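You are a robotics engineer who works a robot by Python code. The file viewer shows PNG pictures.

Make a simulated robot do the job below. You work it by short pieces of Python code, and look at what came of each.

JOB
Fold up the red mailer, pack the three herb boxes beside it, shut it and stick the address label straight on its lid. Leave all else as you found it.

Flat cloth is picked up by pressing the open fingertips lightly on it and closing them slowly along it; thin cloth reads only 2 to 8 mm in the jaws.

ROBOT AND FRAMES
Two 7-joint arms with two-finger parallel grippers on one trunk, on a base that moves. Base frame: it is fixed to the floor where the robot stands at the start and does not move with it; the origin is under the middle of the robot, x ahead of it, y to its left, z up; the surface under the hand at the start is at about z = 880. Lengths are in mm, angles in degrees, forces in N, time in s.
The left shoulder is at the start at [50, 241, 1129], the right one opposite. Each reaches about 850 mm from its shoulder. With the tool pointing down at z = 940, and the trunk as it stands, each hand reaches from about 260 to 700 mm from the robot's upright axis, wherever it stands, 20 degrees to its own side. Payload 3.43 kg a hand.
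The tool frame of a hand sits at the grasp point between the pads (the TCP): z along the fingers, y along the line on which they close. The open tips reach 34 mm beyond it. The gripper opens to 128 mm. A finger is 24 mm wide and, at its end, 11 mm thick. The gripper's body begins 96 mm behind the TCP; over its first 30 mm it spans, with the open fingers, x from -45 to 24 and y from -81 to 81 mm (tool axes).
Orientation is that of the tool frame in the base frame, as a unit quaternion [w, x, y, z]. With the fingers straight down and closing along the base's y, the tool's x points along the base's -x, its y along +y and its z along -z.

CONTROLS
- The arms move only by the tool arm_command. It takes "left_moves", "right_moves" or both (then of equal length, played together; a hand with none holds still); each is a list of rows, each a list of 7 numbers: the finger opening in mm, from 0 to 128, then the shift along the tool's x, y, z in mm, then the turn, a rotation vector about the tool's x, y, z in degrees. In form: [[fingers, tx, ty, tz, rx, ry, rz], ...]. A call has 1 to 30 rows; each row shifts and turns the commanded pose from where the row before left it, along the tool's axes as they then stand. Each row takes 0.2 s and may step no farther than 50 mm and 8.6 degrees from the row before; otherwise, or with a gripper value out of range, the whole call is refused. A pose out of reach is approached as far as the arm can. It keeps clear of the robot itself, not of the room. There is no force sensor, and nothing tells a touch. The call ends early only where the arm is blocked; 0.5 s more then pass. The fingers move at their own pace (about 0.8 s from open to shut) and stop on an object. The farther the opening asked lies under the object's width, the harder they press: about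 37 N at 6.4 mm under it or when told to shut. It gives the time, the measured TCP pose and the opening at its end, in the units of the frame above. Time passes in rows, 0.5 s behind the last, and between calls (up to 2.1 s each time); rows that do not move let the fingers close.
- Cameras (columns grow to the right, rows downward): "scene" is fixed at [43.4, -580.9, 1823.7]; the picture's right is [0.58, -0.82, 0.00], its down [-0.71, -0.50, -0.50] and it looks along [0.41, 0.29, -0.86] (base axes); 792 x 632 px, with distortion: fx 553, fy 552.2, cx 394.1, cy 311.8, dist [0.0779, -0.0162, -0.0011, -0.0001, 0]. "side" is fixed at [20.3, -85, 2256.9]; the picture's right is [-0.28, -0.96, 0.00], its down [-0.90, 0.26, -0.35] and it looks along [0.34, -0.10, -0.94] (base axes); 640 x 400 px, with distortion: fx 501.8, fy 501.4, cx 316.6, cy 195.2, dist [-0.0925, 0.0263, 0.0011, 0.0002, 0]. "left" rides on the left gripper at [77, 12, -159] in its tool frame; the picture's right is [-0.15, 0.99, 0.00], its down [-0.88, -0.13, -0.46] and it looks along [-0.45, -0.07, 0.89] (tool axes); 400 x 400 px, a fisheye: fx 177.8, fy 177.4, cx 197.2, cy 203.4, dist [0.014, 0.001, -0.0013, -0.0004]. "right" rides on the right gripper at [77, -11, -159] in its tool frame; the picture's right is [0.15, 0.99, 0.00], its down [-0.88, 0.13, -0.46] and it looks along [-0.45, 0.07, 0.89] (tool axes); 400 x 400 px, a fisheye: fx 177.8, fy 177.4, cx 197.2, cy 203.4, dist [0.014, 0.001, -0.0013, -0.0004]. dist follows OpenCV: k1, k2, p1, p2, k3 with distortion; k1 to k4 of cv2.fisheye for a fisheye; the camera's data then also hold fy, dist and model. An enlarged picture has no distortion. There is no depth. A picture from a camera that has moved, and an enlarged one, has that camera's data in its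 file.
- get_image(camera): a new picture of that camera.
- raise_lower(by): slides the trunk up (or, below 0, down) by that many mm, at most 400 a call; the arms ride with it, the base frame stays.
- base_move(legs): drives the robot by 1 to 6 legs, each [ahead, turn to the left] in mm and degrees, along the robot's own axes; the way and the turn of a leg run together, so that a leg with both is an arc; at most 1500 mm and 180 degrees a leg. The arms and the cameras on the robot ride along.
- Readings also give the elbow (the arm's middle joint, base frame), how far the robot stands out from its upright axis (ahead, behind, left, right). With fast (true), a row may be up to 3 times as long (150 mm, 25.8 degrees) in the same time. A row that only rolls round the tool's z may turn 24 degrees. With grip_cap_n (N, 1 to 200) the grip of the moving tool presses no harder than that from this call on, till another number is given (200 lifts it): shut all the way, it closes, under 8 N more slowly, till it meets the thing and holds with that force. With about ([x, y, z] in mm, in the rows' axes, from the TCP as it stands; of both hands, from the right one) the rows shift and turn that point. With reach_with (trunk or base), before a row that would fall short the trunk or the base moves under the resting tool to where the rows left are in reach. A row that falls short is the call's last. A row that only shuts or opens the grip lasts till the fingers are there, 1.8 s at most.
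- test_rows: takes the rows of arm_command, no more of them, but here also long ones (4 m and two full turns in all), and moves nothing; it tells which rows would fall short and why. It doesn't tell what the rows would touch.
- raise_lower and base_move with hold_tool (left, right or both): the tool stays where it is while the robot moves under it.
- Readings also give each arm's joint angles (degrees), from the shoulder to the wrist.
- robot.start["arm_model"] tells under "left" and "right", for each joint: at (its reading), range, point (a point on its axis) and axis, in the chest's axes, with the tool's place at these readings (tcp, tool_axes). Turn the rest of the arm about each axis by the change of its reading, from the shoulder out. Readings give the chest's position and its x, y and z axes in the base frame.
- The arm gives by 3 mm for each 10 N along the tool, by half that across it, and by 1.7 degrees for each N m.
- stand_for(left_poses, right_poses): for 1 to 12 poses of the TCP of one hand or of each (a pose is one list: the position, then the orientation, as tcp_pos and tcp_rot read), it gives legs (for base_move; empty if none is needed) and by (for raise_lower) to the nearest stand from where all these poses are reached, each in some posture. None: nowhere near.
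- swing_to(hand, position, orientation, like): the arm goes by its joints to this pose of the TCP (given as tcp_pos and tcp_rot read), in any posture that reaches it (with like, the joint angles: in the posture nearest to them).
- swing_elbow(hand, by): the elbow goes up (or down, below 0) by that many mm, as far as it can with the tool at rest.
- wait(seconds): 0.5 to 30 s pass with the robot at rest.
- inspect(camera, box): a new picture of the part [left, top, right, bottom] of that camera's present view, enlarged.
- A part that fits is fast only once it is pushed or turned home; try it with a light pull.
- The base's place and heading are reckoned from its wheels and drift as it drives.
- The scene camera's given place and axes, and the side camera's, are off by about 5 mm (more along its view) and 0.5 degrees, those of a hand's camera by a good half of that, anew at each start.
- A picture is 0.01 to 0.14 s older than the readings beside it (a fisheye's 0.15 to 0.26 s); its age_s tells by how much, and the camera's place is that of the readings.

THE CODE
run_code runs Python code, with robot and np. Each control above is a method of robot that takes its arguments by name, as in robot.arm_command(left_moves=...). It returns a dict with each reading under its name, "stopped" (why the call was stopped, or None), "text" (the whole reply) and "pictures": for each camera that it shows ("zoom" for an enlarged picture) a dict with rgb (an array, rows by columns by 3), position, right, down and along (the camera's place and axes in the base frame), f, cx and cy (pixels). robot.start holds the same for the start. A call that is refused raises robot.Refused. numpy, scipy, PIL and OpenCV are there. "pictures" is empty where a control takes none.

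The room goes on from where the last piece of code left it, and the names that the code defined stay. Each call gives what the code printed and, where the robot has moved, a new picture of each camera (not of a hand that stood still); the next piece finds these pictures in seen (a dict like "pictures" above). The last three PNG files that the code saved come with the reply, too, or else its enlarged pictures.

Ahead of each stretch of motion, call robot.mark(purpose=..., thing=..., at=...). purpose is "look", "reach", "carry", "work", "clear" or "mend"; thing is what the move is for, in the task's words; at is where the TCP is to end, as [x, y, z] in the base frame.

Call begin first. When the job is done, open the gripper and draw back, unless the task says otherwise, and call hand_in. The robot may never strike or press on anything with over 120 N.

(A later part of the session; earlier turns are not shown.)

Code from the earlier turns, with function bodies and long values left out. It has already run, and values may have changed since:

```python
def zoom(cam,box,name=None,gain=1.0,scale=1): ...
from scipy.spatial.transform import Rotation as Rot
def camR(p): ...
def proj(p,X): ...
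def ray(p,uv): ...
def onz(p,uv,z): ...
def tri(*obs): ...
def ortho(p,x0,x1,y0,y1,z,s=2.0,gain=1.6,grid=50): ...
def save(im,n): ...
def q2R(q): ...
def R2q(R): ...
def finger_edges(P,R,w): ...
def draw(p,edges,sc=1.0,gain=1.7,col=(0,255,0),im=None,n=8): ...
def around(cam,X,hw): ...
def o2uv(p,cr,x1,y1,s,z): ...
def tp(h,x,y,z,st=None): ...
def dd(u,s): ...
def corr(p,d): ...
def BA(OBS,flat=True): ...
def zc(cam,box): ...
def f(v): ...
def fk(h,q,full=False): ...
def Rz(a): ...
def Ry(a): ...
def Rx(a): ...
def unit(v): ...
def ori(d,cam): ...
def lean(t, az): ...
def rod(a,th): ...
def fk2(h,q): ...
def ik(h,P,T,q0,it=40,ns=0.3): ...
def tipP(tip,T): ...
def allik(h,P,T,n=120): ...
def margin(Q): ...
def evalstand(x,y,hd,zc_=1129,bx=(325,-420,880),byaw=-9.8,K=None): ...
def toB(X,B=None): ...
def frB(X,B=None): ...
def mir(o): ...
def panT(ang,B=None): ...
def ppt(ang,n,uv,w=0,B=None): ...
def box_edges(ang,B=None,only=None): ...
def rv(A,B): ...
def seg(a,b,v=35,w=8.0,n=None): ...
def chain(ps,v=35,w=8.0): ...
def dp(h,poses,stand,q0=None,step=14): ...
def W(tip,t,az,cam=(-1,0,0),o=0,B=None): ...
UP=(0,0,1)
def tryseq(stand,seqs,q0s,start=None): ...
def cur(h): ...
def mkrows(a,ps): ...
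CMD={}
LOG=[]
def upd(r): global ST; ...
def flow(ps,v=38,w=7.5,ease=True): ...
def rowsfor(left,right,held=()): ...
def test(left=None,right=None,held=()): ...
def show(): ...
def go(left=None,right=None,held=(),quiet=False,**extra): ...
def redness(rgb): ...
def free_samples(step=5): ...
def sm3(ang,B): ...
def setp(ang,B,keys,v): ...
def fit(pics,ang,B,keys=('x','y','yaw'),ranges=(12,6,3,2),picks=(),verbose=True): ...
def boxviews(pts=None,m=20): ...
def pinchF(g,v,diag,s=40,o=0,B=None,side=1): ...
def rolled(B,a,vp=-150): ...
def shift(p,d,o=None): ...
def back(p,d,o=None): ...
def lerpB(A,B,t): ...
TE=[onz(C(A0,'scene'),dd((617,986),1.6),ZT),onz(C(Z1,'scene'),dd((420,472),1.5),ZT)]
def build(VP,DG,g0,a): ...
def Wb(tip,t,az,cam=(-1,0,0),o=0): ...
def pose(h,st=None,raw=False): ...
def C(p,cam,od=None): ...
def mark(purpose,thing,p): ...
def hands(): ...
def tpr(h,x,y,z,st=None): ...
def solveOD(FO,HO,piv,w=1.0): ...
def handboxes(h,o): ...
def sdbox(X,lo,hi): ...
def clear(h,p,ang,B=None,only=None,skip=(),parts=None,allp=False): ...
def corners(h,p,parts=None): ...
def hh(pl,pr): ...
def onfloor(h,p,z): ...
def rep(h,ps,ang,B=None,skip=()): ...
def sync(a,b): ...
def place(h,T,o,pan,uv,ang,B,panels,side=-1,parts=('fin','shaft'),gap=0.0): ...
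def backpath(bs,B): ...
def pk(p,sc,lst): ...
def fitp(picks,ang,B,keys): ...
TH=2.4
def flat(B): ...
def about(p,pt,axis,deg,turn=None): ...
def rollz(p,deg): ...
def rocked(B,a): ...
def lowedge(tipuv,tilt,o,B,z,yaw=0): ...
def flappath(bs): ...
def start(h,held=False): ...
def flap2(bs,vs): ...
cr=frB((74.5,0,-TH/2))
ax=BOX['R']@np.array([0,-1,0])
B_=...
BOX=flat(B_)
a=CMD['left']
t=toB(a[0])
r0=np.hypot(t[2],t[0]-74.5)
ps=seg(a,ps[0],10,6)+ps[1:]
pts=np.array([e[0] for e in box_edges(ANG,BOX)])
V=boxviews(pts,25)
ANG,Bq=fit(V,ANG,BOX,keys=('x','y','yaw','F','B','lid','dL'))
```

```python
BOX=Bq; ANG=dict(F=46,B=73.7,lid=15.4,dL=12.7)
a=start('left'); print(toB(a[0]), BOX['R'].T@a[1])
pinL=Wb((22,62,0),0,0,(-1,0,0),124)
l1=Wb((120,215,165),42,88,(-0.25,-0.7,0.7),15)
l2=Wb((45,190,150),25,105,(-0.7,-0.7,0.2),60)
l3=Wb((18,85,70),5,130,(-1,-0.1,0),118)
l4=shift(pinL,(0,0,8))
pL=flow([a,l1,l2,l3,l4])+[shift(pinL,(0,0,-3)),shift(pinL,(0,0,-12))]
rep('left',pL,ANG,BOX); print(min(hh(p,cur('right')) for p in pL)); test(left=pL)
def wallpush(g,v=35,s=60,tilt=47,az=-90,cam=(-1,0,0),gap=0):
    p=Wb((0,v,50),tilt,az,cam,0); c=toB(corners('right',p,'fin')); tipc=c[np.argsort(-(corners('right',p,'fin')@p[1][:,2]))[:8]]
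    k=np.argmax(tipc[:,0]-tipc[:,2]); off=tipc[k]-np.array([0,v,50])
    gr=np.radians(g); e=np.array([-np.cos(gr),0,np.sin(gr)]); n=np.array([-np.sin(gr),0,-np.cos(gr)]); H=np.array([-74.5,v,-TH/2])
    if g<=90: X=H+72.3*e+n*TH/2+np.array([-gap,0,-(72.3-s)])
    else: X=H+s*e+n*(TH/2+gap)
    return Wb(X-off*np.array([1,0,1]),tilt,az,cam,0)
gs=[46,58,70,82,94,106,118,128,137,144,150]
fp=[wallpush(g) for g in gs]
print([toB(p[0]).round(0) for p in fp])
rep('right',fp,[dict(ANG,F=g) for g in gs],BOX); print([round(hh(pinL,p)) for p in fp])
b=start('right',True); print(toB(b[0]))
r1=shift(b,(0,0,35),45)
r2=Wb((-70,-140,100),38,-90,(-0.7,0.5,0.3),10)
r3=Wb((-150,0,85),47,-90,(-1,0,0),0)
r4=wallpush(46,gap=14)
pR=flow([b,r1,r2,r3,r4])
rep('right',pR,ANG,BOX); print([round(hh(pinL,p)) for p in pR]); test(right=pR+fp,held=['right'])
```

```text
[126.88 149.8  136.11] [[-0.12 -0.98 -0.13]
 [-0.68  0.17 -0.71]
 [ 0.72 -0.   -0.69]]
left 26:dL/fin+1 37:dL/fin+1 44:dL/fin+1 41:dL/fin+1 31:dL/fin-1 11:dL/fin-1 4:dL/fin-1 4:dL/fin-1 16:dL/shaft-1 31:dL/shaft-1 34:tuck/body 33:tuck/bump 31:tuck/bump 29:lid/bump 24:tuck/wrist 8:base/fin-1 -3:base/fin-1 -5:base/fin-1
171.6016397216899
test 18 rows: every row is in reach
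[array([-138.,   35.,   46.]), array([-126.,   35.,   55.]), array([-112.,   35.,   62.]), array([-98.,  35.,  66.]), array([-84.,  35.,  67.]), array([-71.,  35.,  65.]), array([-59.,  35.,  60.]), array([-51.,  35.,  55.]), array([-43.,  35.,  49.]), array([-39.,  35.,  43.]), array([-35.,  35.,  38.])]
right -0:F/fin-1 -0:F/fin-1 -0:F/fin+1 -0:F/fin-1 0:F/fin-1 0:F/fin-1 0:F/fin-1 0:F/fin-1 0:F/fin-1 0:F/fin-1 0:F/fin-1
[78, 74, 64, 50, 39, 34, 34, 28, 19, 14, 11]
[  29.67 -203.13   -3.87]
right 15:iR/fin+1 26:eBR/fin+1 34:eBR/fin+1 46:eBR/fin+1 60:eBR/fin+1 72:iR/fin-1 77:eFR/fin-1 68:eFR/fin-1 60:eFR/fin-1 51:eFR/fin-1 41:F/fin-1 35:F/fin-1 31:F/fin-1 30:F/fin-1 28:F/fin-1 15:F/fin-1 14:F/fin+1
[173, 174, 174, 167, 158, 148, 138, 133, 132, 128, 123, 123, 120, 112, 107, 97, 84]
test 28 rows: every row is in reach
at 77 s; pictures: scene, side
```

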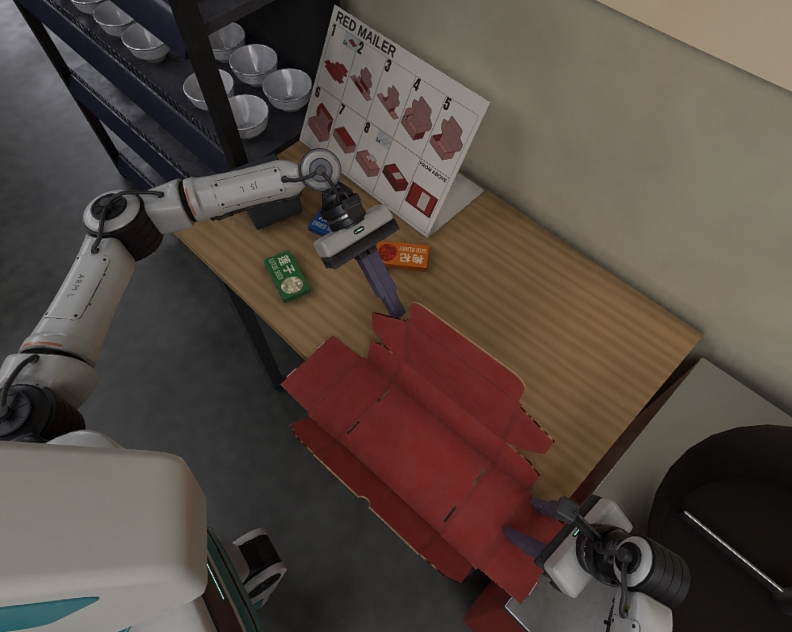

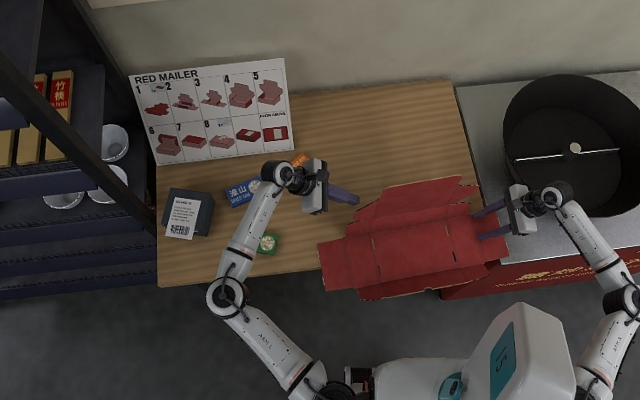

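```python
pinL=Wb((26,60,0),0,0,(-1,0,0),124)
l1=Wb((115,222,160),42,88,(-0.25,-0.7,0.7),0)
l2=Wb((30,195,145),25,105,(-0.7,-0.7,0.2),35)
l3=Wb((18,85,70),5,130,(-1,-0.1,0),118)
l4=shift(pinL,(0,0,8))
pL=flow([a,l1,l2,l3,l4])+[shift(pinL,(0,0,-3)),shift(pinL,(0,0,-12))]
rep('left',pL,ANG,BOX); test(left=pL)
def hh2(pl,pr):
    out=[]
    for n1,lo1,hi1 in handboxes('left',pl[2]):
        X=np.array([[x,y,z] for x in np.linspace(lo1[0],hi1[0],4) for y in np.linspace(lo1[1],hi1[1],6) for z in np.linspace(lo1[2],hi1[2],6)])
        X=(X@pl[1].T+tipP(pl[0],pl[1])-tipP(pr[0],pr[1]))@pr[1]
        out+=[(round(float(sdbox(X,lo,hi).min())),n1,nm) for nm,lo,hi in handboxes('right',pr[2])]
    return min(out)
for tilt,az in ((47,-90),(52,-90),(50,-96),(55,-95)):
    fp=[wallpush(g,34,tilt=tilt,az=az) for g in gs]
    print(tilt,az,[hh2(pinL,p) for p in fp[-3:]]); rep('right',fp,[dict(ANG,F=g) for g in gs],BOX); test(right=pR[:-1]+fp,held=['right'])
```

```text
left 28:dL/fin+1 41:dL/fin+1 50:dL/fin+1 45:dL/fin+1 32:dL/fin-1 23:dL/fin-1 30:dL/fin-1 25:dL/fin-1 27:dL/shaft-1 38:dL/shaft-1 38:tuck/body 35:tuck/bump 31:tuck/bump 28:lid/bump 21:tuck/wrist 8:base/fin-1 -3:base/fin-1 -7:base/fin-1
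test 18 rows: every row is in reach
47 -90 [(23, 'body', 'body'), (17, 'body', 'body'), (14, 'body', 'body')]
right -0:F/fin-1 -0:F/fin-1 -0:F/fin+1 -0:F/fin-1 0:F/fin-1 0:F/fin-1 0:F/fin-1 0:F/fin-1 0:F/fin-1 0:F/fin-1 0:F/fin-1
test 27 rows: every row is in reach
52 -90 [(28, 'body', 'body'), (24, 'body', 'body'), (22, 'body', 'body')]
right -0:F/fin-1 -0:F/fin-1 -0:F/fin+1 -0:F/fin-1 0:F/fin-1 0:F/fin-1 0:F/fin-1 0:F/fin-1 0:F/fin-1 0:F/fin-1 0:F/fin-1
test 27 rows: every row is in reach
50 -96 [(35, 'body', 'body'), (30, 'body', 'body'), (27, 'body', 'body')]
right -0:F/fin+1 -0:F/fin+1 -0:F/fin+1 0:F/fin+1 0:F/fin-1 0:F/fin-1 0:F/fin-1 0:F/fin-1 0:F/fin-1 0:F/fin-1 0:F/fin-1
test 27 rows: every row is in reach
55 -95 [(40, 'body', 'body'), (37, 'body', 'body'), (34, 'body', 'body')]
right -0:F/fin+1 -0:F/fin+1 -0:F/fin+1 0:F/fin+1 0:F/fin-1 0:F/fin-1 0:F/fin-1 0:F/fin-1 0:F/fin-1 0:F/fin-1 0:F/fin-1
test 27 rows: every row is in reach
at 77 s; pictures: scene, side
```

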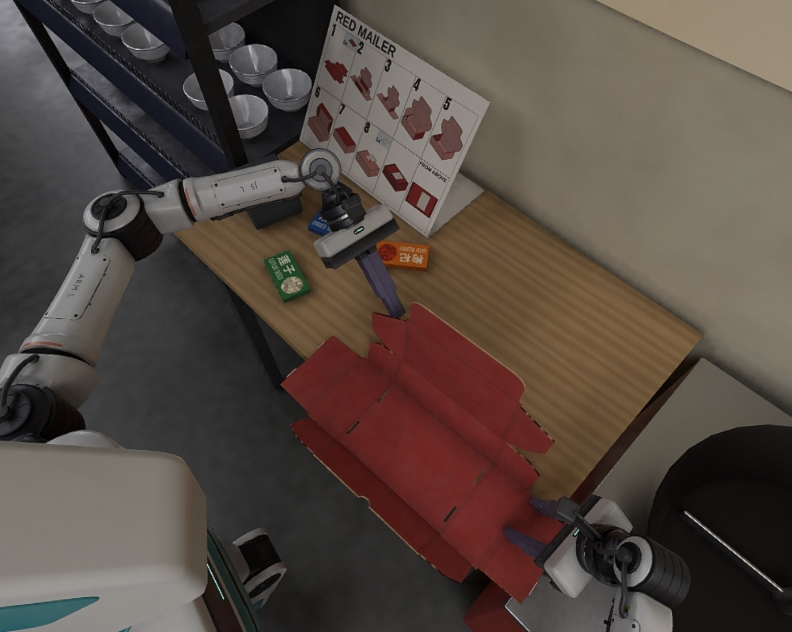

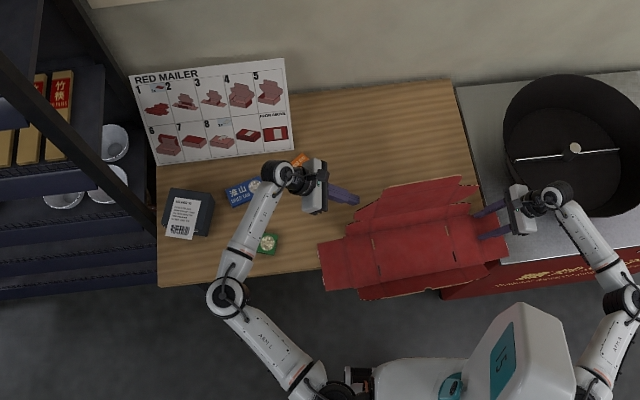

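```python
mark('reach','red mailer (hold its base down)',pinL)
go(left=pL)
print(toB(cur('left')[0]), toB(cur('right')[0]))
```

```text
left: tip [ 319.66 -392.24  883.34] open 126.4 q [90.6, 24.2, -96.7, 91.9, -90.0, 83.5, -99.6] err [ 0.11 -1.72 12.34] rot [-0.02 -0.46  0.16]
right: tip [ 295.02 -650.39  887.94] open 54.6 q [73.2, 42.3, -73.6, 75.4, -77.0, 80.0, -67.6] err [0.49 2.09 8.81] rot [-0.33  0.44 -0.1 ]
t 81.4 base [-157.2, -317.9, -18.7] chest [-155.7, -320.4, 1185.1]
[26.3  58.3   0.34] [  29.93 -201.      4.94]
at 81 s; pictures: scene, left, side
```

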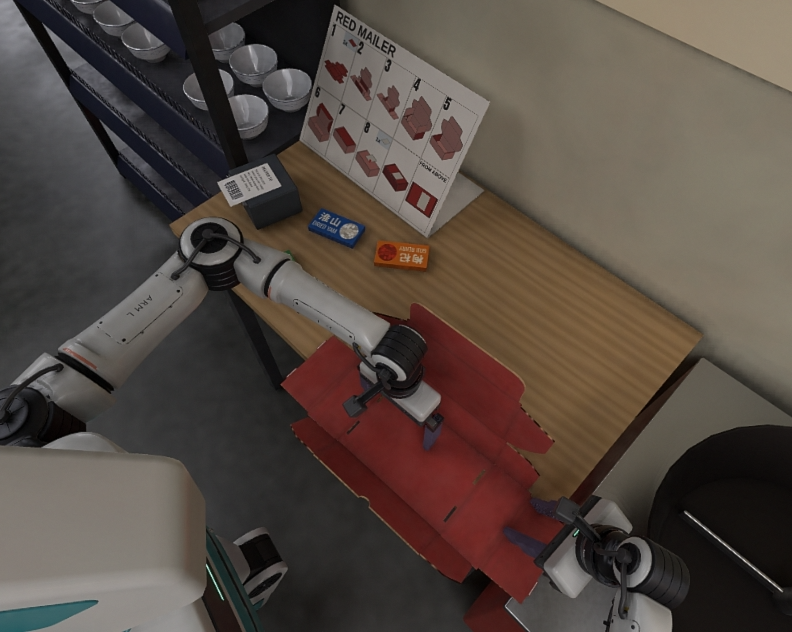

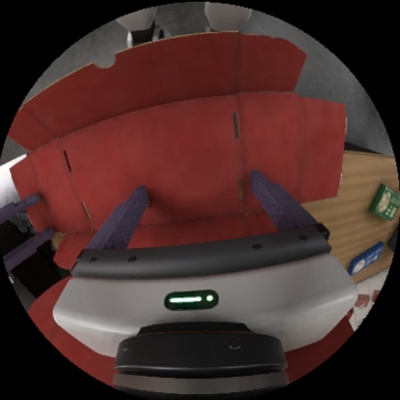

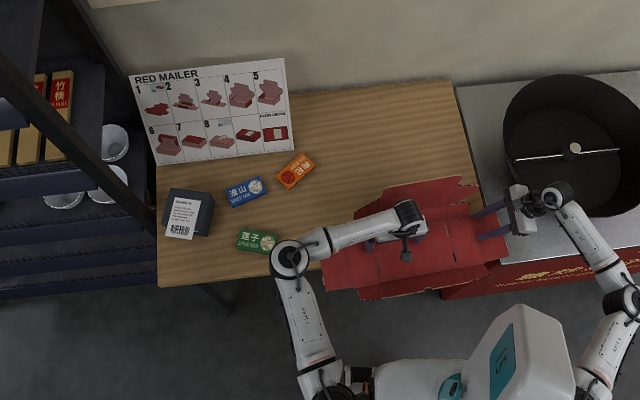

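```python
wp=lambda g,gap=0: wallpush(g,34,tilt=52,az=-93,gap=gap)
b=start('right',True)
r1=shift(b,(0,0,35),45)
r2=Wb((-70,-140,100),40,-90,(-0.7,0.5,0.3),10)
r3=Wb((-152,0,85),52,-93,(-1,0,0),0)
pR=flow([b,r1,r2,r3,wp(46,13)])
gs=[46,58,70,82,94,106,117,127,135,142]
fp=[wp(g) for g in gs]
rep('right',pR,ANG,BOX)
if test(right=pR+fp,held=['right']):
    mark('reach','red mailer front wall',pR[-1]); go(right=pR,held=['right'],quiet=True)
    mark('work','red mailer front wall',fp[-1]); go(right=fp)
    print(toB(cur('left')[0]), toB(cur('right')[0]),toB(fp[-1][0]))
    A=dict(ANG,F=142); V=boxviews(pts,25); A,Bq=fit(V,A,BOX,keys=('x','y','yaw','F'))
    for i,p in enumerate(V): save(draw(p,box_edges(A,Bq)+hands(),1.3),f'v{i}.png')
```

```text
right 15:iR/fin+1 26:eBR/fin+1 34:eBR/fin+1 46:eBR/fin+1 60:eBR/fin+1 72:iR/fin-1 77:eFR/fin-1 68:eFR/fin-1 60:eFR/fin-1 51:eFR/fin-1 40:F/fin-1 34:F/fin-1 30:F/fin-1 30:F/fin-1 29:F/fin-1 16:F/fin-1 13:F/fin+1
test 27 rows: every row is in reach
left: tip [ 319.66 -392.33  883.34] open 126.5 q [90.6, 24.2, -96.7, 91.9, -90.0, 83.4, -99.6] err [ 0.11 -1.82 12.34] rot [-0.02 -0.46 -0.08]
right: tip [ 251.11 -405.82  930.98] open 0.0 q [58.1, 35.5, -64.7, 101.2, -76.9, 61.4, -140.7] err [-0.05  3.36  2.93] rot [-0.58  0.24 -0.14]
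t 88.4 base [-157.2, -317.9, -18.7] chest [-156.7, -321.5, 1185.2]
[26.31 58.2   0.34] [-40.37  37.33  47.98] [-39.95  34.    45.04]
fit n 731 med 0.46 c [ 287.25 -447.46  883.  ] ypr [-6.19  0.    0.  ] {'F': 239.7, 'B': 73.7, 'lid': 15.4, 'dL': 12.7}
at 88 s; pictures: scene, right, side, v0.png, v1.png
```

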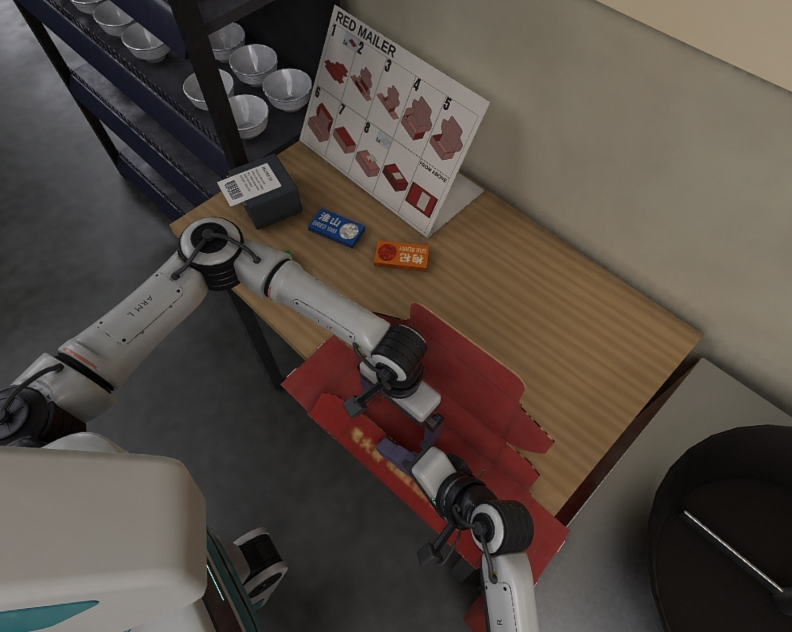

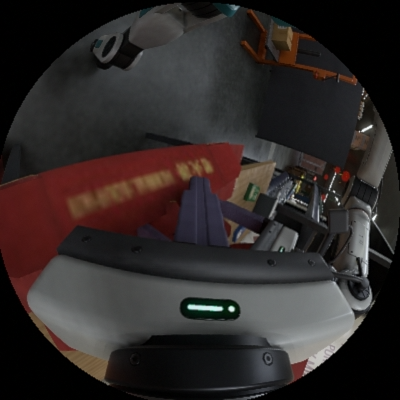

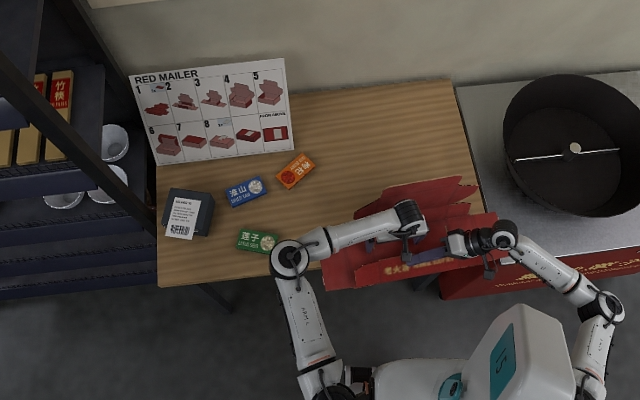

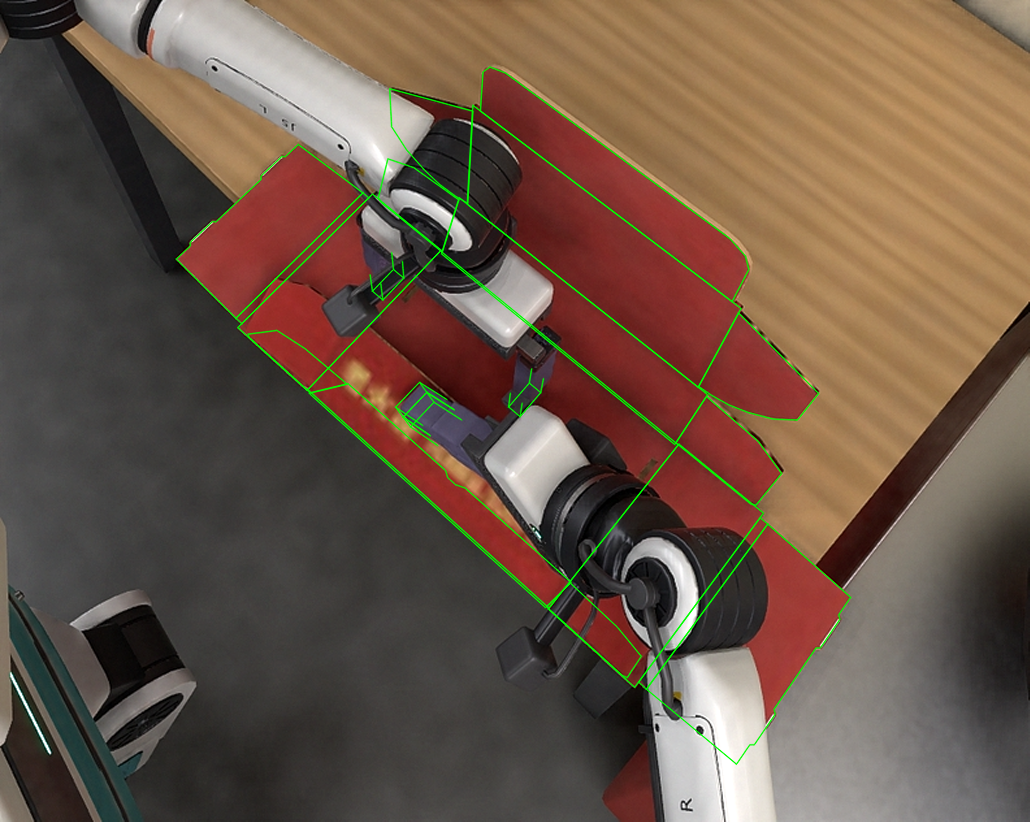

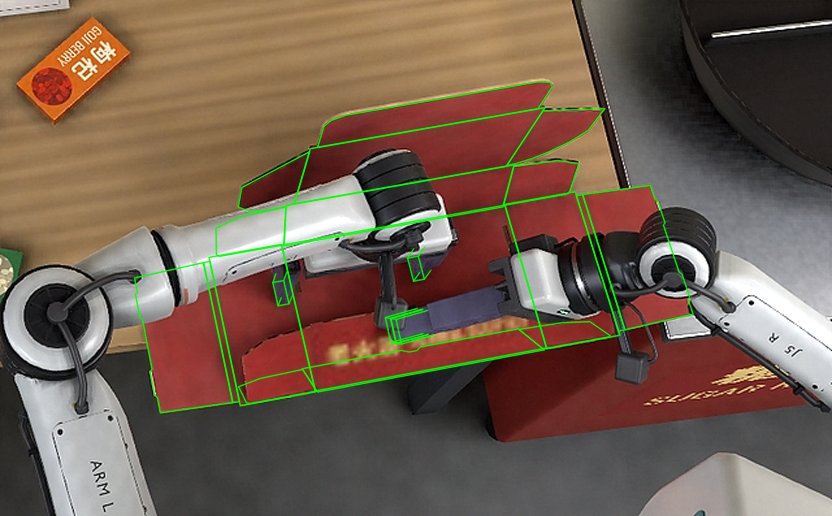

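```python
fp=[wp(147),wp(152)]
mark('work','red mailer front wall',fp[-1]); go(right=fp,held=['right'])
c=cur('right'); print(toB(cur('left')[0]), toB(c[0]),toB(fp[-1][0]))
print([(g,round(clear('right',c,dict(ANG,F=g),BOX,only=['F'])[0],1)) for g in range(138,156,2)])
```

```text
left: tip [ 319.73 -392.34  883.34] open 126.5 q [90.5, 24.2, -96.7, 91.8, -90.0, 83.4, -99.7] err [ 0.18 -1.83 12.34] rot [-0.03 -0.57 -0.08]
right: tip [ 256.41 -406.33  926.4 ] open 0.0 q [57.6, 34.6, -64.8, 99.2, -76.5, 61.6, -142.4] err [-0.59  3.48  7.01] rot [-0.84  0.24 -0.13]
t 89.2 base [-157.3, -317.9, -18.7] chest [-155.7, -322.0, 1185.3]
[26.38 58.2   0.34] [-35.04  37.4   43.4 ] [-34.08  34.    36.39]
[(138, -4.7), (140, -3.3), (142, -1.9), (144, -0.6), (146, 0.6), (148, 2.5), (150, 4.6), (152, 6.8), (154, 8.9)]
at 89 s; pictures: scene, right, side
```

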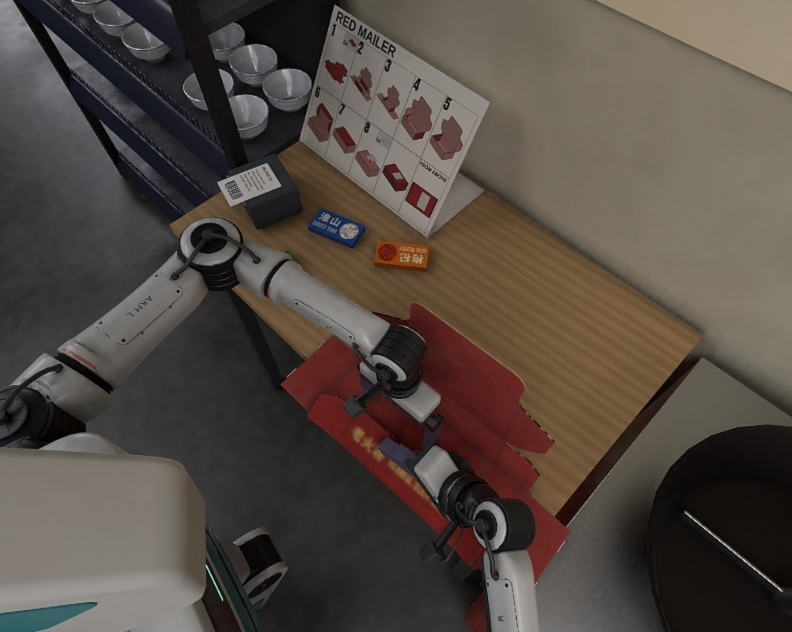

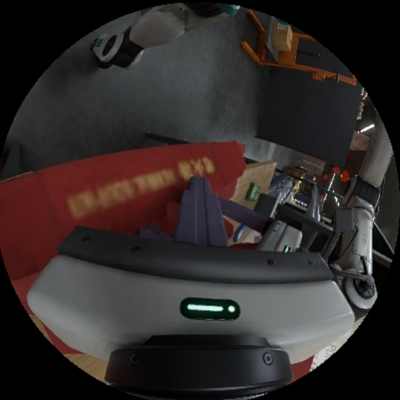

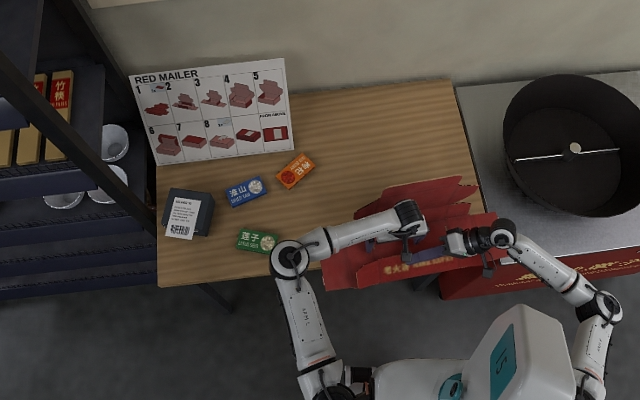

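```python
def earpose(h,ear,e,ang,tilt,az,cam=(-1,0,0),r=48,hh_=30,gap=0,B=None):
    B=B or BOX; su=-1 if ear[1]=='F' else 1; sv=1 if ear[2]=='L' else -1
    T=W((0,0,0),tilt,az,cam,0,B)[1]
    return place(h,T,0,ear,(su*(74.5+hh_),sv*(113.4+r)),dict(ang,**{ear:e}),B,[ear],gap=gap)
ANG['F']=74
e0=earpose('right','eFR',0,ANG,47,-106,gap=12); print(toB(e0[0]))
b=start('right',True)
ret=[wp(g) for g in (138,122,104,86)]
w1=shift(wp(70,8),BOX['R']@np.array([0,-25,0])); w2=shift(e0,BOX['R']@np.array([-6,55,14]))
pR=ret+flow([ret[-1],w1,w2,e0],v=42)
rep('right',pR[4:],ANG,BOX)
es=[0,20,40,60,80,100,118,134,148,160]
ep=[earpose('right','eFR',e,ANG,47,-106+e/160*10) for e in es]
print([toB(p[0]).round(0) for p in ep]); rep('right',ep,[dict(ANG,eFR=e) for e in es],BOX,skip=('eFR',)); print([hh2(pinL,p) for p in ep[-2:]])
if test(right=pR+ep,held=['right']):
    mark('reach','red mailer front right ear',e0); go(right=pR,held=['right'])
    V=boxviews(pts,25); A,Bq=fit(V,ANG,BOX,keys=('x','y','yaw','F'))
    for i,p in enumerate(V): save(draw(p,box_edges(A,Bq)+hands(),1.3),f'v{i}.png')
```

```text
[-108.86 -161.4    20.16]
right 9:F/fin+1 14:F/fin+1 14:F/fin+1 14:F/fin+1 13:eFR/fin+1 12:eFR/fin+1
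[array([ -97., -161.,   23.]), array([ -81., -164.,   28.]), array([ -64., -160.,   33.]), array([ -49., -148.,   37.]), array([ -39., -131.,   40.]), array([ -36., -115.,   41.]), array([ -37., -101.,   41.]), array([-41., -89.,  40.]), array([-48., -80.,  38.]), array([-56., -73.,  35.])]
right 20:oR/fin-1 21:oR/fin-1 24:oR/fin-1 28:oR/fin-1 31:oR/fin-1 32:oR/fin-1 32:base/fin-1 28:F/fin-1 21:F/fin-1 13:F/fin-1
[(73, 'shaft-1', 'fin+1'), (74, 'shaft-1', 'fin+1')]
test 20 rows: every row is in reach
left: tip [ 319.79 -392.33  883.34] open 126.5 q [90.6, 24.2, -96.7, 91.9, -89.9, 83.5, -99.6] err [ 0.24 -1.82 12.34] rot [-0.02 -0.34  0.04]
right: tip [ 166.8  -592.28  904.78] open 0.0 q [45.4, 71.4, -56.9, 114.7, -66.6, 57.4, -160.9] err [5.42 3.62 1.62] rot [ 0.17 -0.01  0.28]
t 93.1 base [-157.2, -317.9, -18.7] chest [-154.3, -320.9, 1185.0]
fit n 568 med 0.33 c [ 287.47 -447.34  883.  ] ypr [-6.21  0.    0.  ] {'F': 76.1, 'B': 73.7, 'lid': 15.4, 'dL': 12.7}
at 93 s; pictures: scene, right, side, v0.png, v1.png
```

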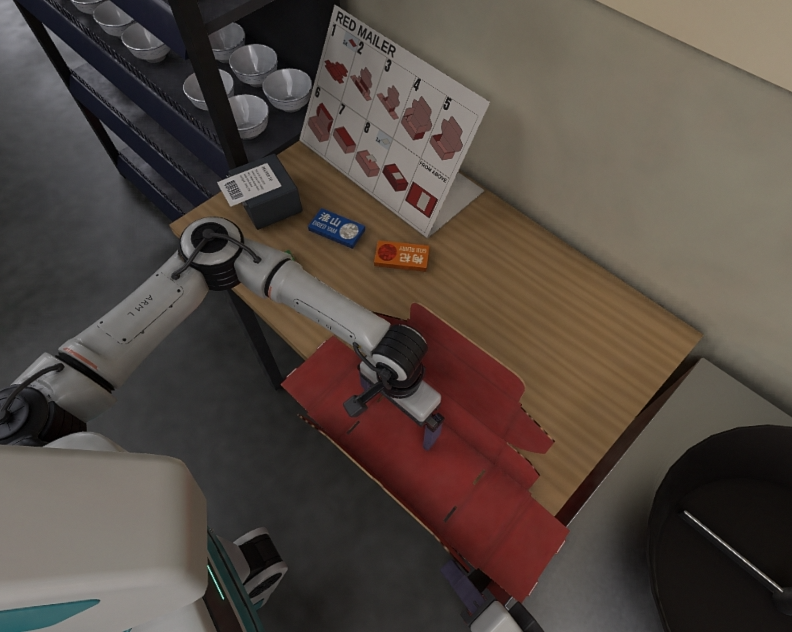

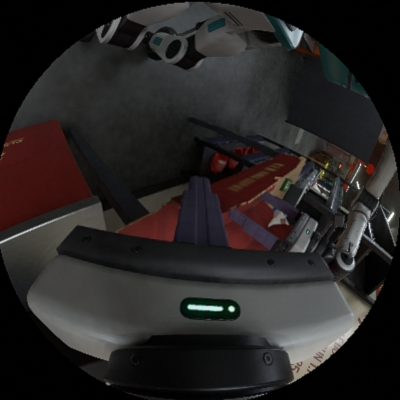

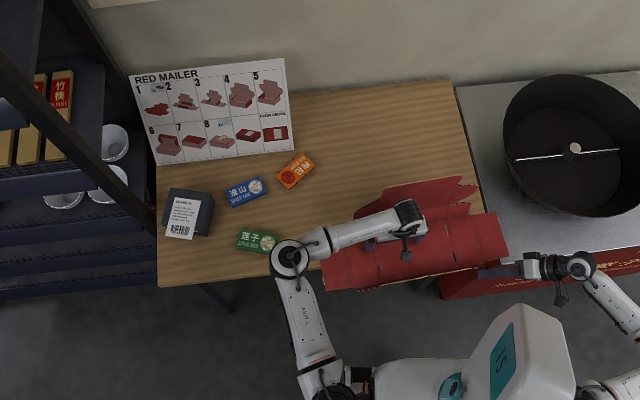

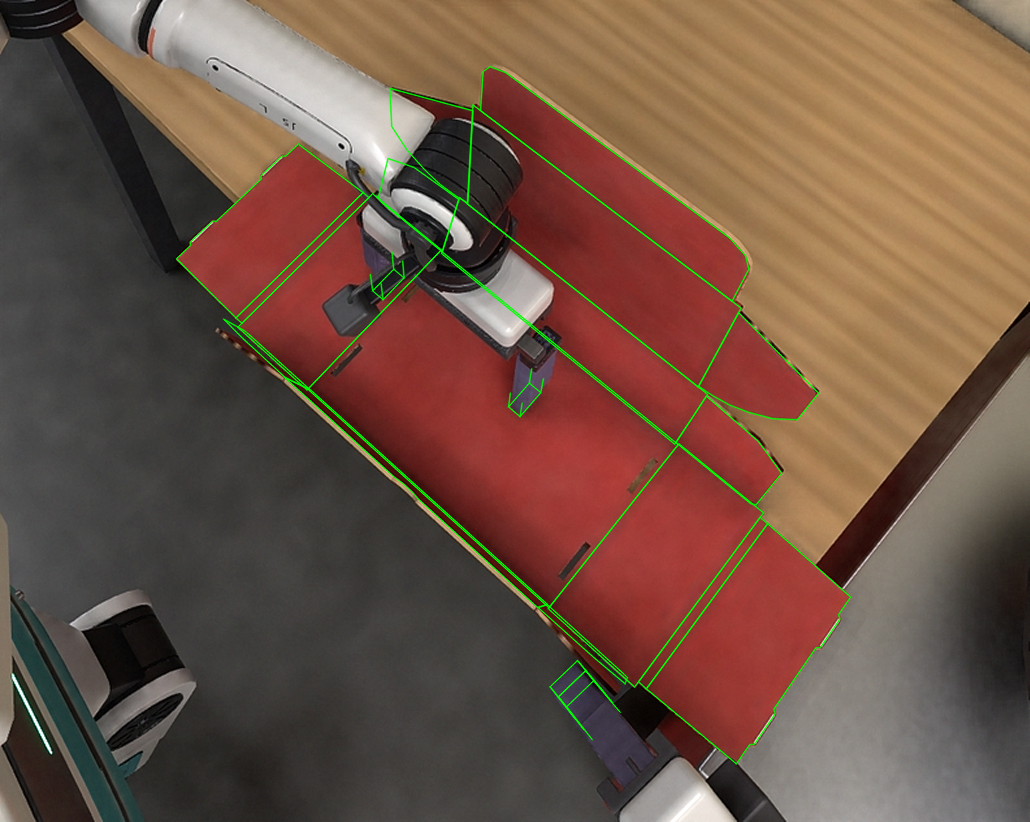

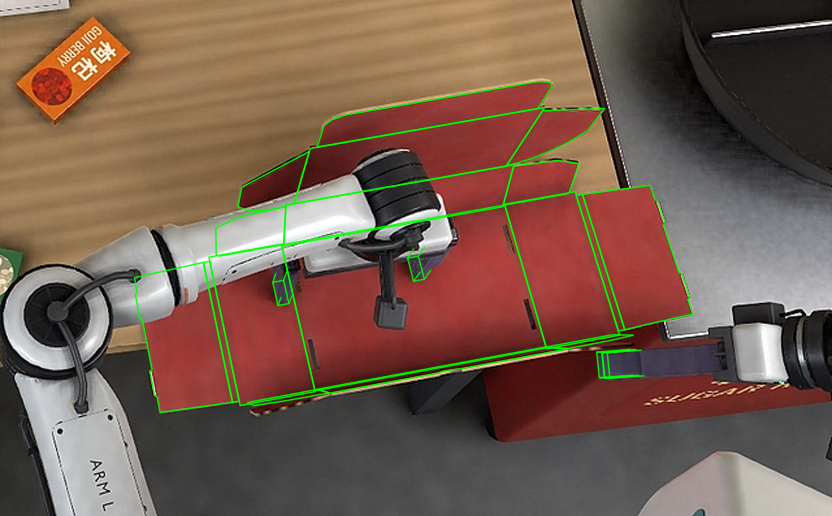

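```python
print(LOG[-1])
print(robot.start['arm_model']['right'])
Z=[zc('side',[300,240,520,320]),zc('scene',[280,400,500,610])]
for i,p in enumerate(Z): save(draw(p,box_edges(dict(ANG,F=70),BOX,only=['F','eFL','eFR']),1.5),f'v{i}.png')
```

```text
time_s: 93.1
left_tcp_pos: [319.9, -396.6, 917.4]
left_tcp_rot: [0.003, 0.054, 0.999, 0.0]
left_gripper_width: 126.5
left_joint angles: [90.6, 24.2, -96.7, 91.9, -89.9, 83.5, -99.6]
left_elbow: [280.3, -100.8, 1188.1]
right_tcp_pos: [158.1, -619.8, 928.1]
right_tcp_rot: [0.113, 0.091, 0.913, 0.381]
right_gripper_width: 0.0
right_joint angles: [45.4, 71.4, -56.9, 114.7, -66.6, 57.4, -160.9]
right_elbow: [-193.8, -866.1, 1111.8]
right joints allow a turn about the tool's z of: [340.0, -10.0]
trunk travel left (down, up): [-356.0, 45.0]
robot x, y, heading: [-157.2, -317.9, -18.7]
stands out: [519.0, 280.0, 412.0, 598.0]
chest position: [-154.3, -320.9, 1185.0]
chest axes: [[0.946, -0.3242, 0.0019], [0.3242, 0.946, 0.0002], [-0.0019, 0.0004, 1.0]]
{'at': [-3.16, 122.6, 34.5, 116.35, -47.11, 98.45, -139.06], 'range': [[-66.0, 170.0], [-23.0, 147.0], [-147.0, 147.0], [2.0, 144.0], [-164.0, 164.0], [-115.0, 115.0], [-172.0, 172.0]], 'point': [[50.0, -176.7, 0.0], [50.0, -241.1, 0.0], [52.8, -319.5, 50.0], [76.2, -496.2, 175.4], [156.0, -446.4, 203.0], [308.6, -314.4, 233.1], [308.6, -314.4, 178.1]], 'axis': [[0.0, -1.0, 0.0], [-0.9985, 0.0, 0.0551], [0.0297, -0.8425, 0.5379], [-0.5273, 0.444, 0.7244], [0.7477, 0.6474, 0.1475], [-0.6545, 0.7561, -0.0004], [0.0007, 0.0001, -1.0]], 'slides': [False, False, False, False, False, False, False], 'tcp': [308.7, -314.4, -2.9], 'tool_axes': [[-1.0, 0.0011, -0.0007], [0.0011, 1.0, 0.0001], [0.0007, 0.0001, -1.0]]}
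at 93 s; pictures: v0.png, v1.png
```

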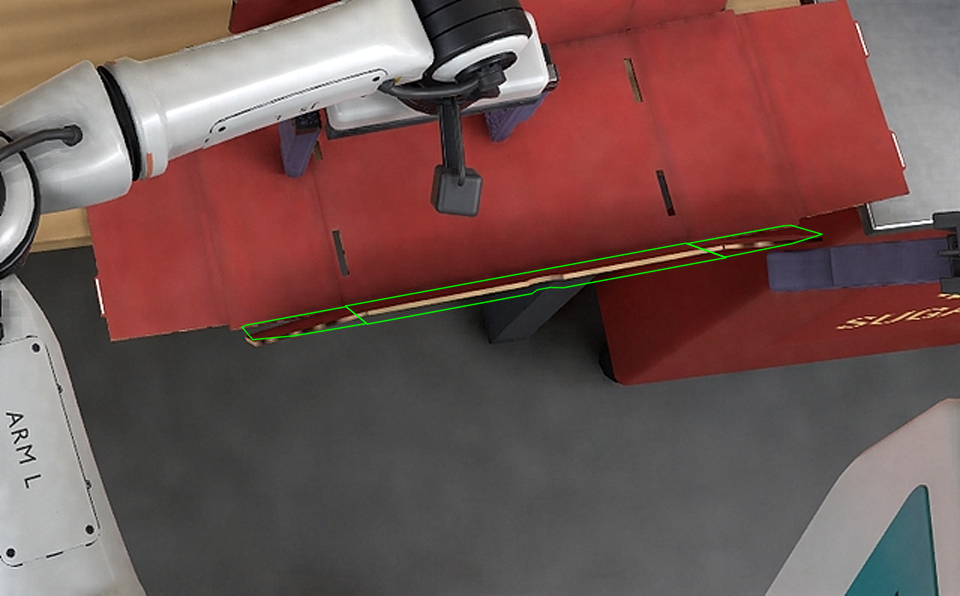

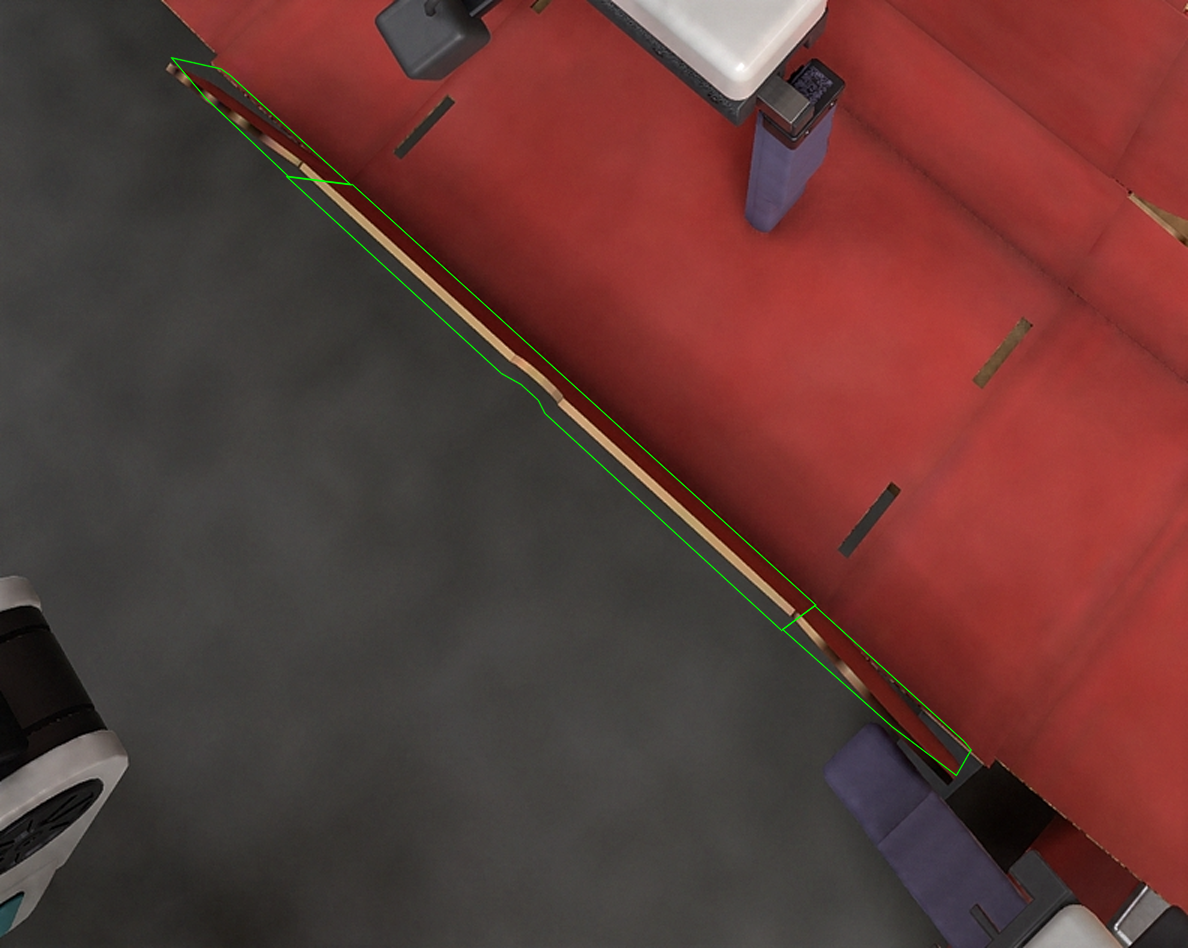

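```python
def start(h,held=False):
    a=cur(h)
    if h not in CMD: return a
    c=CMD[h]
    if held: return c
    e=a[0]-c[0]
    if np.linalg.norm(e)>12: return c
    k=0.4 if np.linalg.norm(e)<4 else 0.6
    return (c[0]+k*e,c[1]@Rot.from_rotvec(rv(c[1],a[1])*0.4,degrees=True).as_matrix(),c[2])
ANG.update(F=75.5,eFL=-6,eFR=-6)
es=[0,20,40,60,80,100,118,134,148,162]
ep=[earpose('right','eFR',e,dict(ANG,F=78 if e<100 else 74),47,-104+e/160*10,r=50,hh_=28) for e in es]
if test(right=ep):
    mark('work','red mailer front right ear',ep[-1]); go(right=ep)
    print(toB(cur('right')[0]),toB(ep[-1][0]))
    Z=[zc('side',[380,200,500,320]),zc('scene',[390,440,570,610])]
    for i,p in enumerate(Z): save(draw(p,box_edges(dict(ANG,F=74,eFR=160),BOX,only=['F','eFR','base']),1.3),f'v{i}.png')
```

```text
test 10 rows: every row is in reach
left: tip [ 319.79 -392.33  883.34] open 126.5 q [90.7, 24.2, -96.6, 91.9, -89.8, 83.6, -99.6] err [ 0.24 -1.82 12.34] rot [-0.02 -0.34  0.04]
right: tip [ 220.52 -510.19  915.16] open 0.0 q [56.9, 49.6, -62.4, 104.1, -72.2, 66.9, -149.1] err [-3.43  0.32 -1.09] rot [ 0.01 -0.36 -0.03]
t 95.7 base [-157.2, -317.9, -18.7] chest [-155.5, -321.1, 1182.8]
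[-59.41 -69.75  32.16] [-55.96 -69.7   33.24]
at 96 s; pictures: scene, right, side, v0.png, v1.png
```

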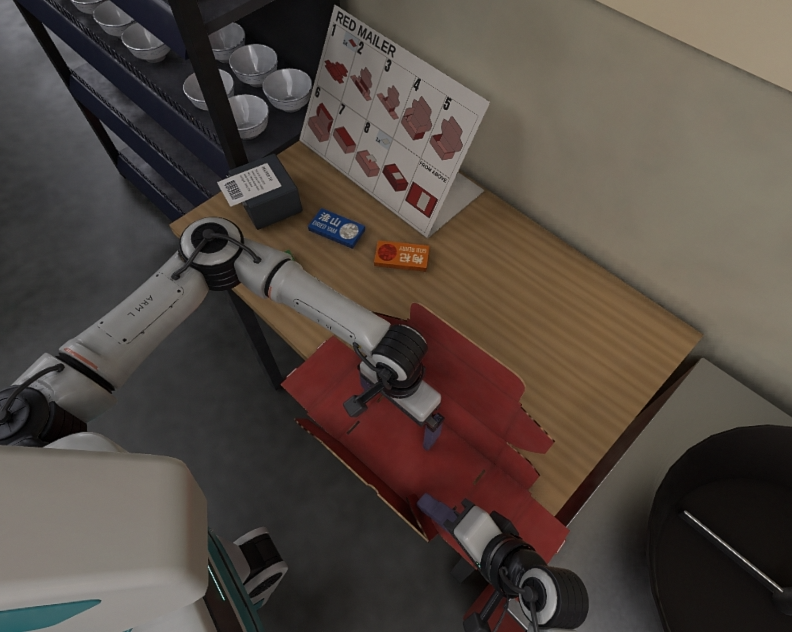

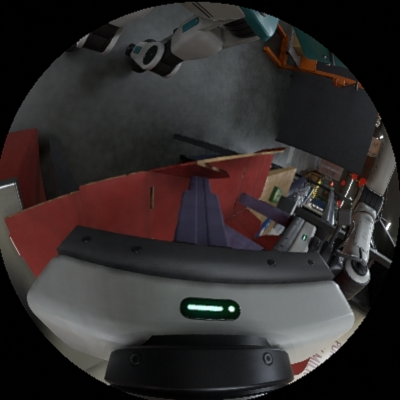

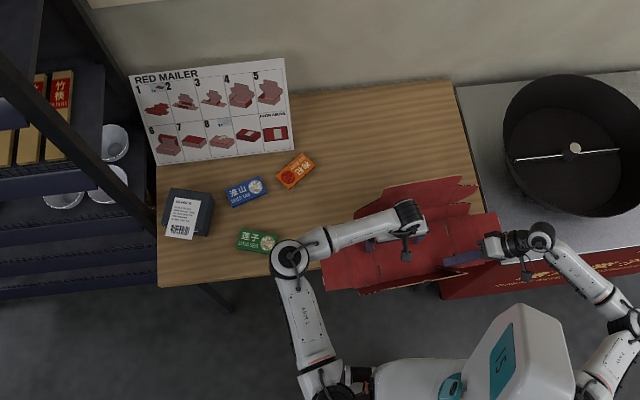

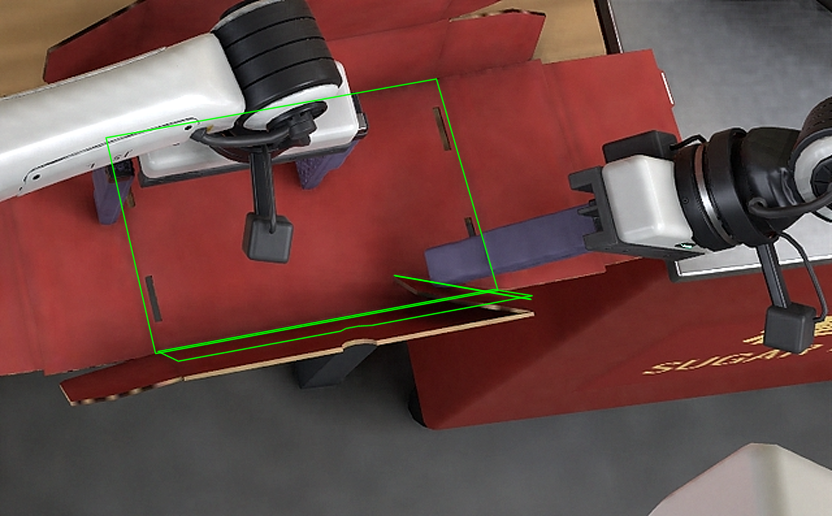

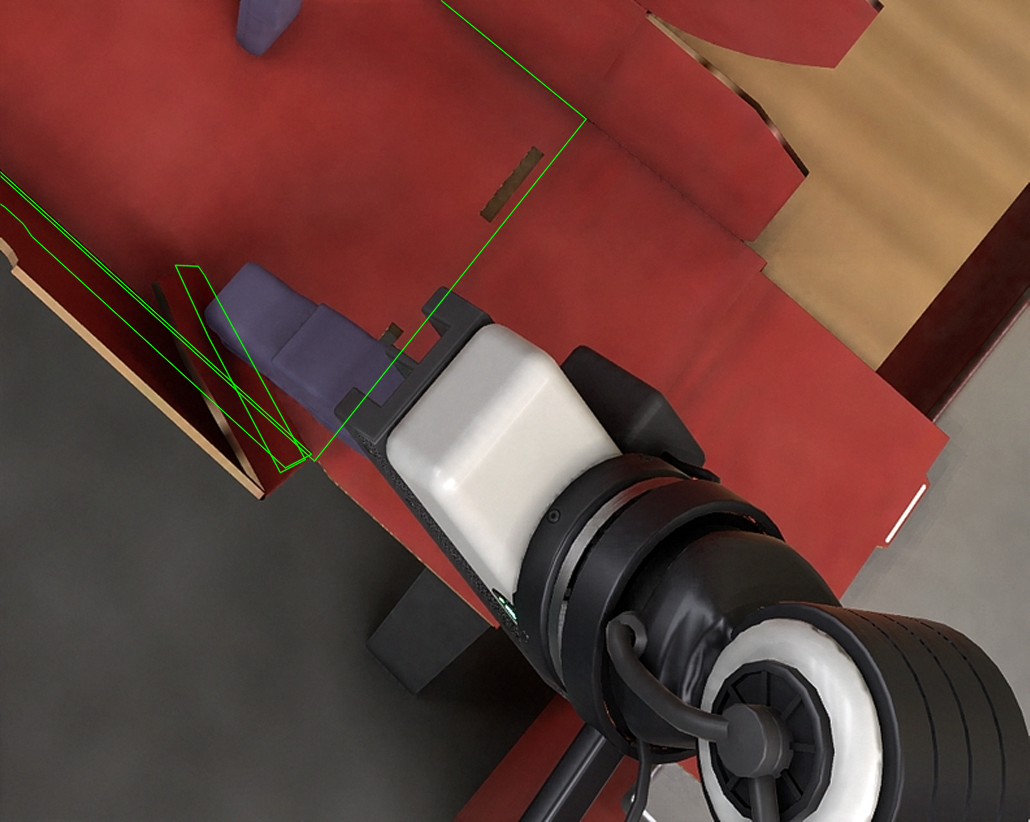

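```python
PK=pk(Z[1],1.3,[('F',(-146.8,-113.4),(262,497)),('eFR',(-129,-182.3),(157,285))])+pk(Z[0],1.3,[('F',(-146.8,-113.4),(533,314)),('F',(-146.8,113.4),(183,378)),('eFR',(-129,-182.3),(396,279))])
fitp(PK,dict(ANG,eFR=155),BOX,('F','eFR'))
# plan: ease back, round to the back right ear
b=start('right')
ret=[earpose('right','eFR',e,dict(ANG,F=72),47,-96,r=50,hh_=28,gap=g) for e,g in ((135,0),(108,1),(80,6))]
azB=lambda e:-76-e/160*34
e0=earpose('right','eBR',0,ANG,50,azB(0),r=50,hh_=28,gap=12); print(toB(e0[0]))
w1=Wb((15,-185,40),48,-90); w2=Wb((70,-215,38),50,-82); w3=Wb((108,-198,30),50,-77)
pR=ret+flow([ret[-1],w1,w2,w3,e0],v=40)
rep('right',pR[2:],dict(ANG,eFR=85),BOX)
es=[0,20,40,60,80,100,118,134,148,164]
ep=[earpose('right','eBR',e,dict(ANG,B=78 if e<100 else 70),50,azB(e),r=50,hh_=28) for e in es]
print([toB(p[0]).round(0) for p in ep]); rep('right',ep,[dict(ANG,eFR=85,eBR=e,B=80 if e<100 else 70) for e in es],BOX,skip=('eBR','oR','base')); print([hh2(pinL,p) for p in ep[-2:]])
test(right=pR+ep)
```

```text
picks res [ 0.   0.   1.1 -0.3  1.2 -0.8 -1.3  0.3 15.9  7.3]
c [ 287.17 -447.32  883.  ] ypr [-6.25  0.    0.  ] {'F': 65.2, 'B': 73.7, 'lid': 15.4, 'dL': 12.7, 'eFL': -6.0, 'eFR': 158.7}
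[ 108.63 -163.4    17.99]
right 12:eFR/fin+1 29:eFR/fin+1 32:oR/fin-1 31:iR/fin-1 20:eBR/fin+1 11:eBR/fin+1 12:eBR/fin+1
[array([  95., -163.,   23.]), array([  78., -166.,   27.]), array([  60., -162.,   30.]), array([  44., -150.,   34.]), array([  34., -132.,   36.]), array([  36., -113.,   42.]), array([ 39., -98.,  42.]), array([ 44., -85.,  40.]), array([ 52., -76.,  37.]), array([ 61., -68.,  33.])]
right 26:sR/fin-1 24:sR/fin-1 30:sR/fin-1 37:dR/body 31:dR/body 35:eFR/fin-1 33:B/fin-1 28:B/fin-1 20:B/fin-1 10:B/fin-1
[(48, 'shaft-1', 'fin+1'), (41, 'shaft-1', 'fin+1')]
test 19 rows: right hand would fall short: row 6, 7, 8 (row 6: joint 7 at its end (1 is at the shoulder); short by 28.0 mm and 2.0 degrees; another posture of the arm reaches the last pose; with reach_with the robot looks for a place from which the rows are in reach)
at 96 s; pictures: scene, side
```

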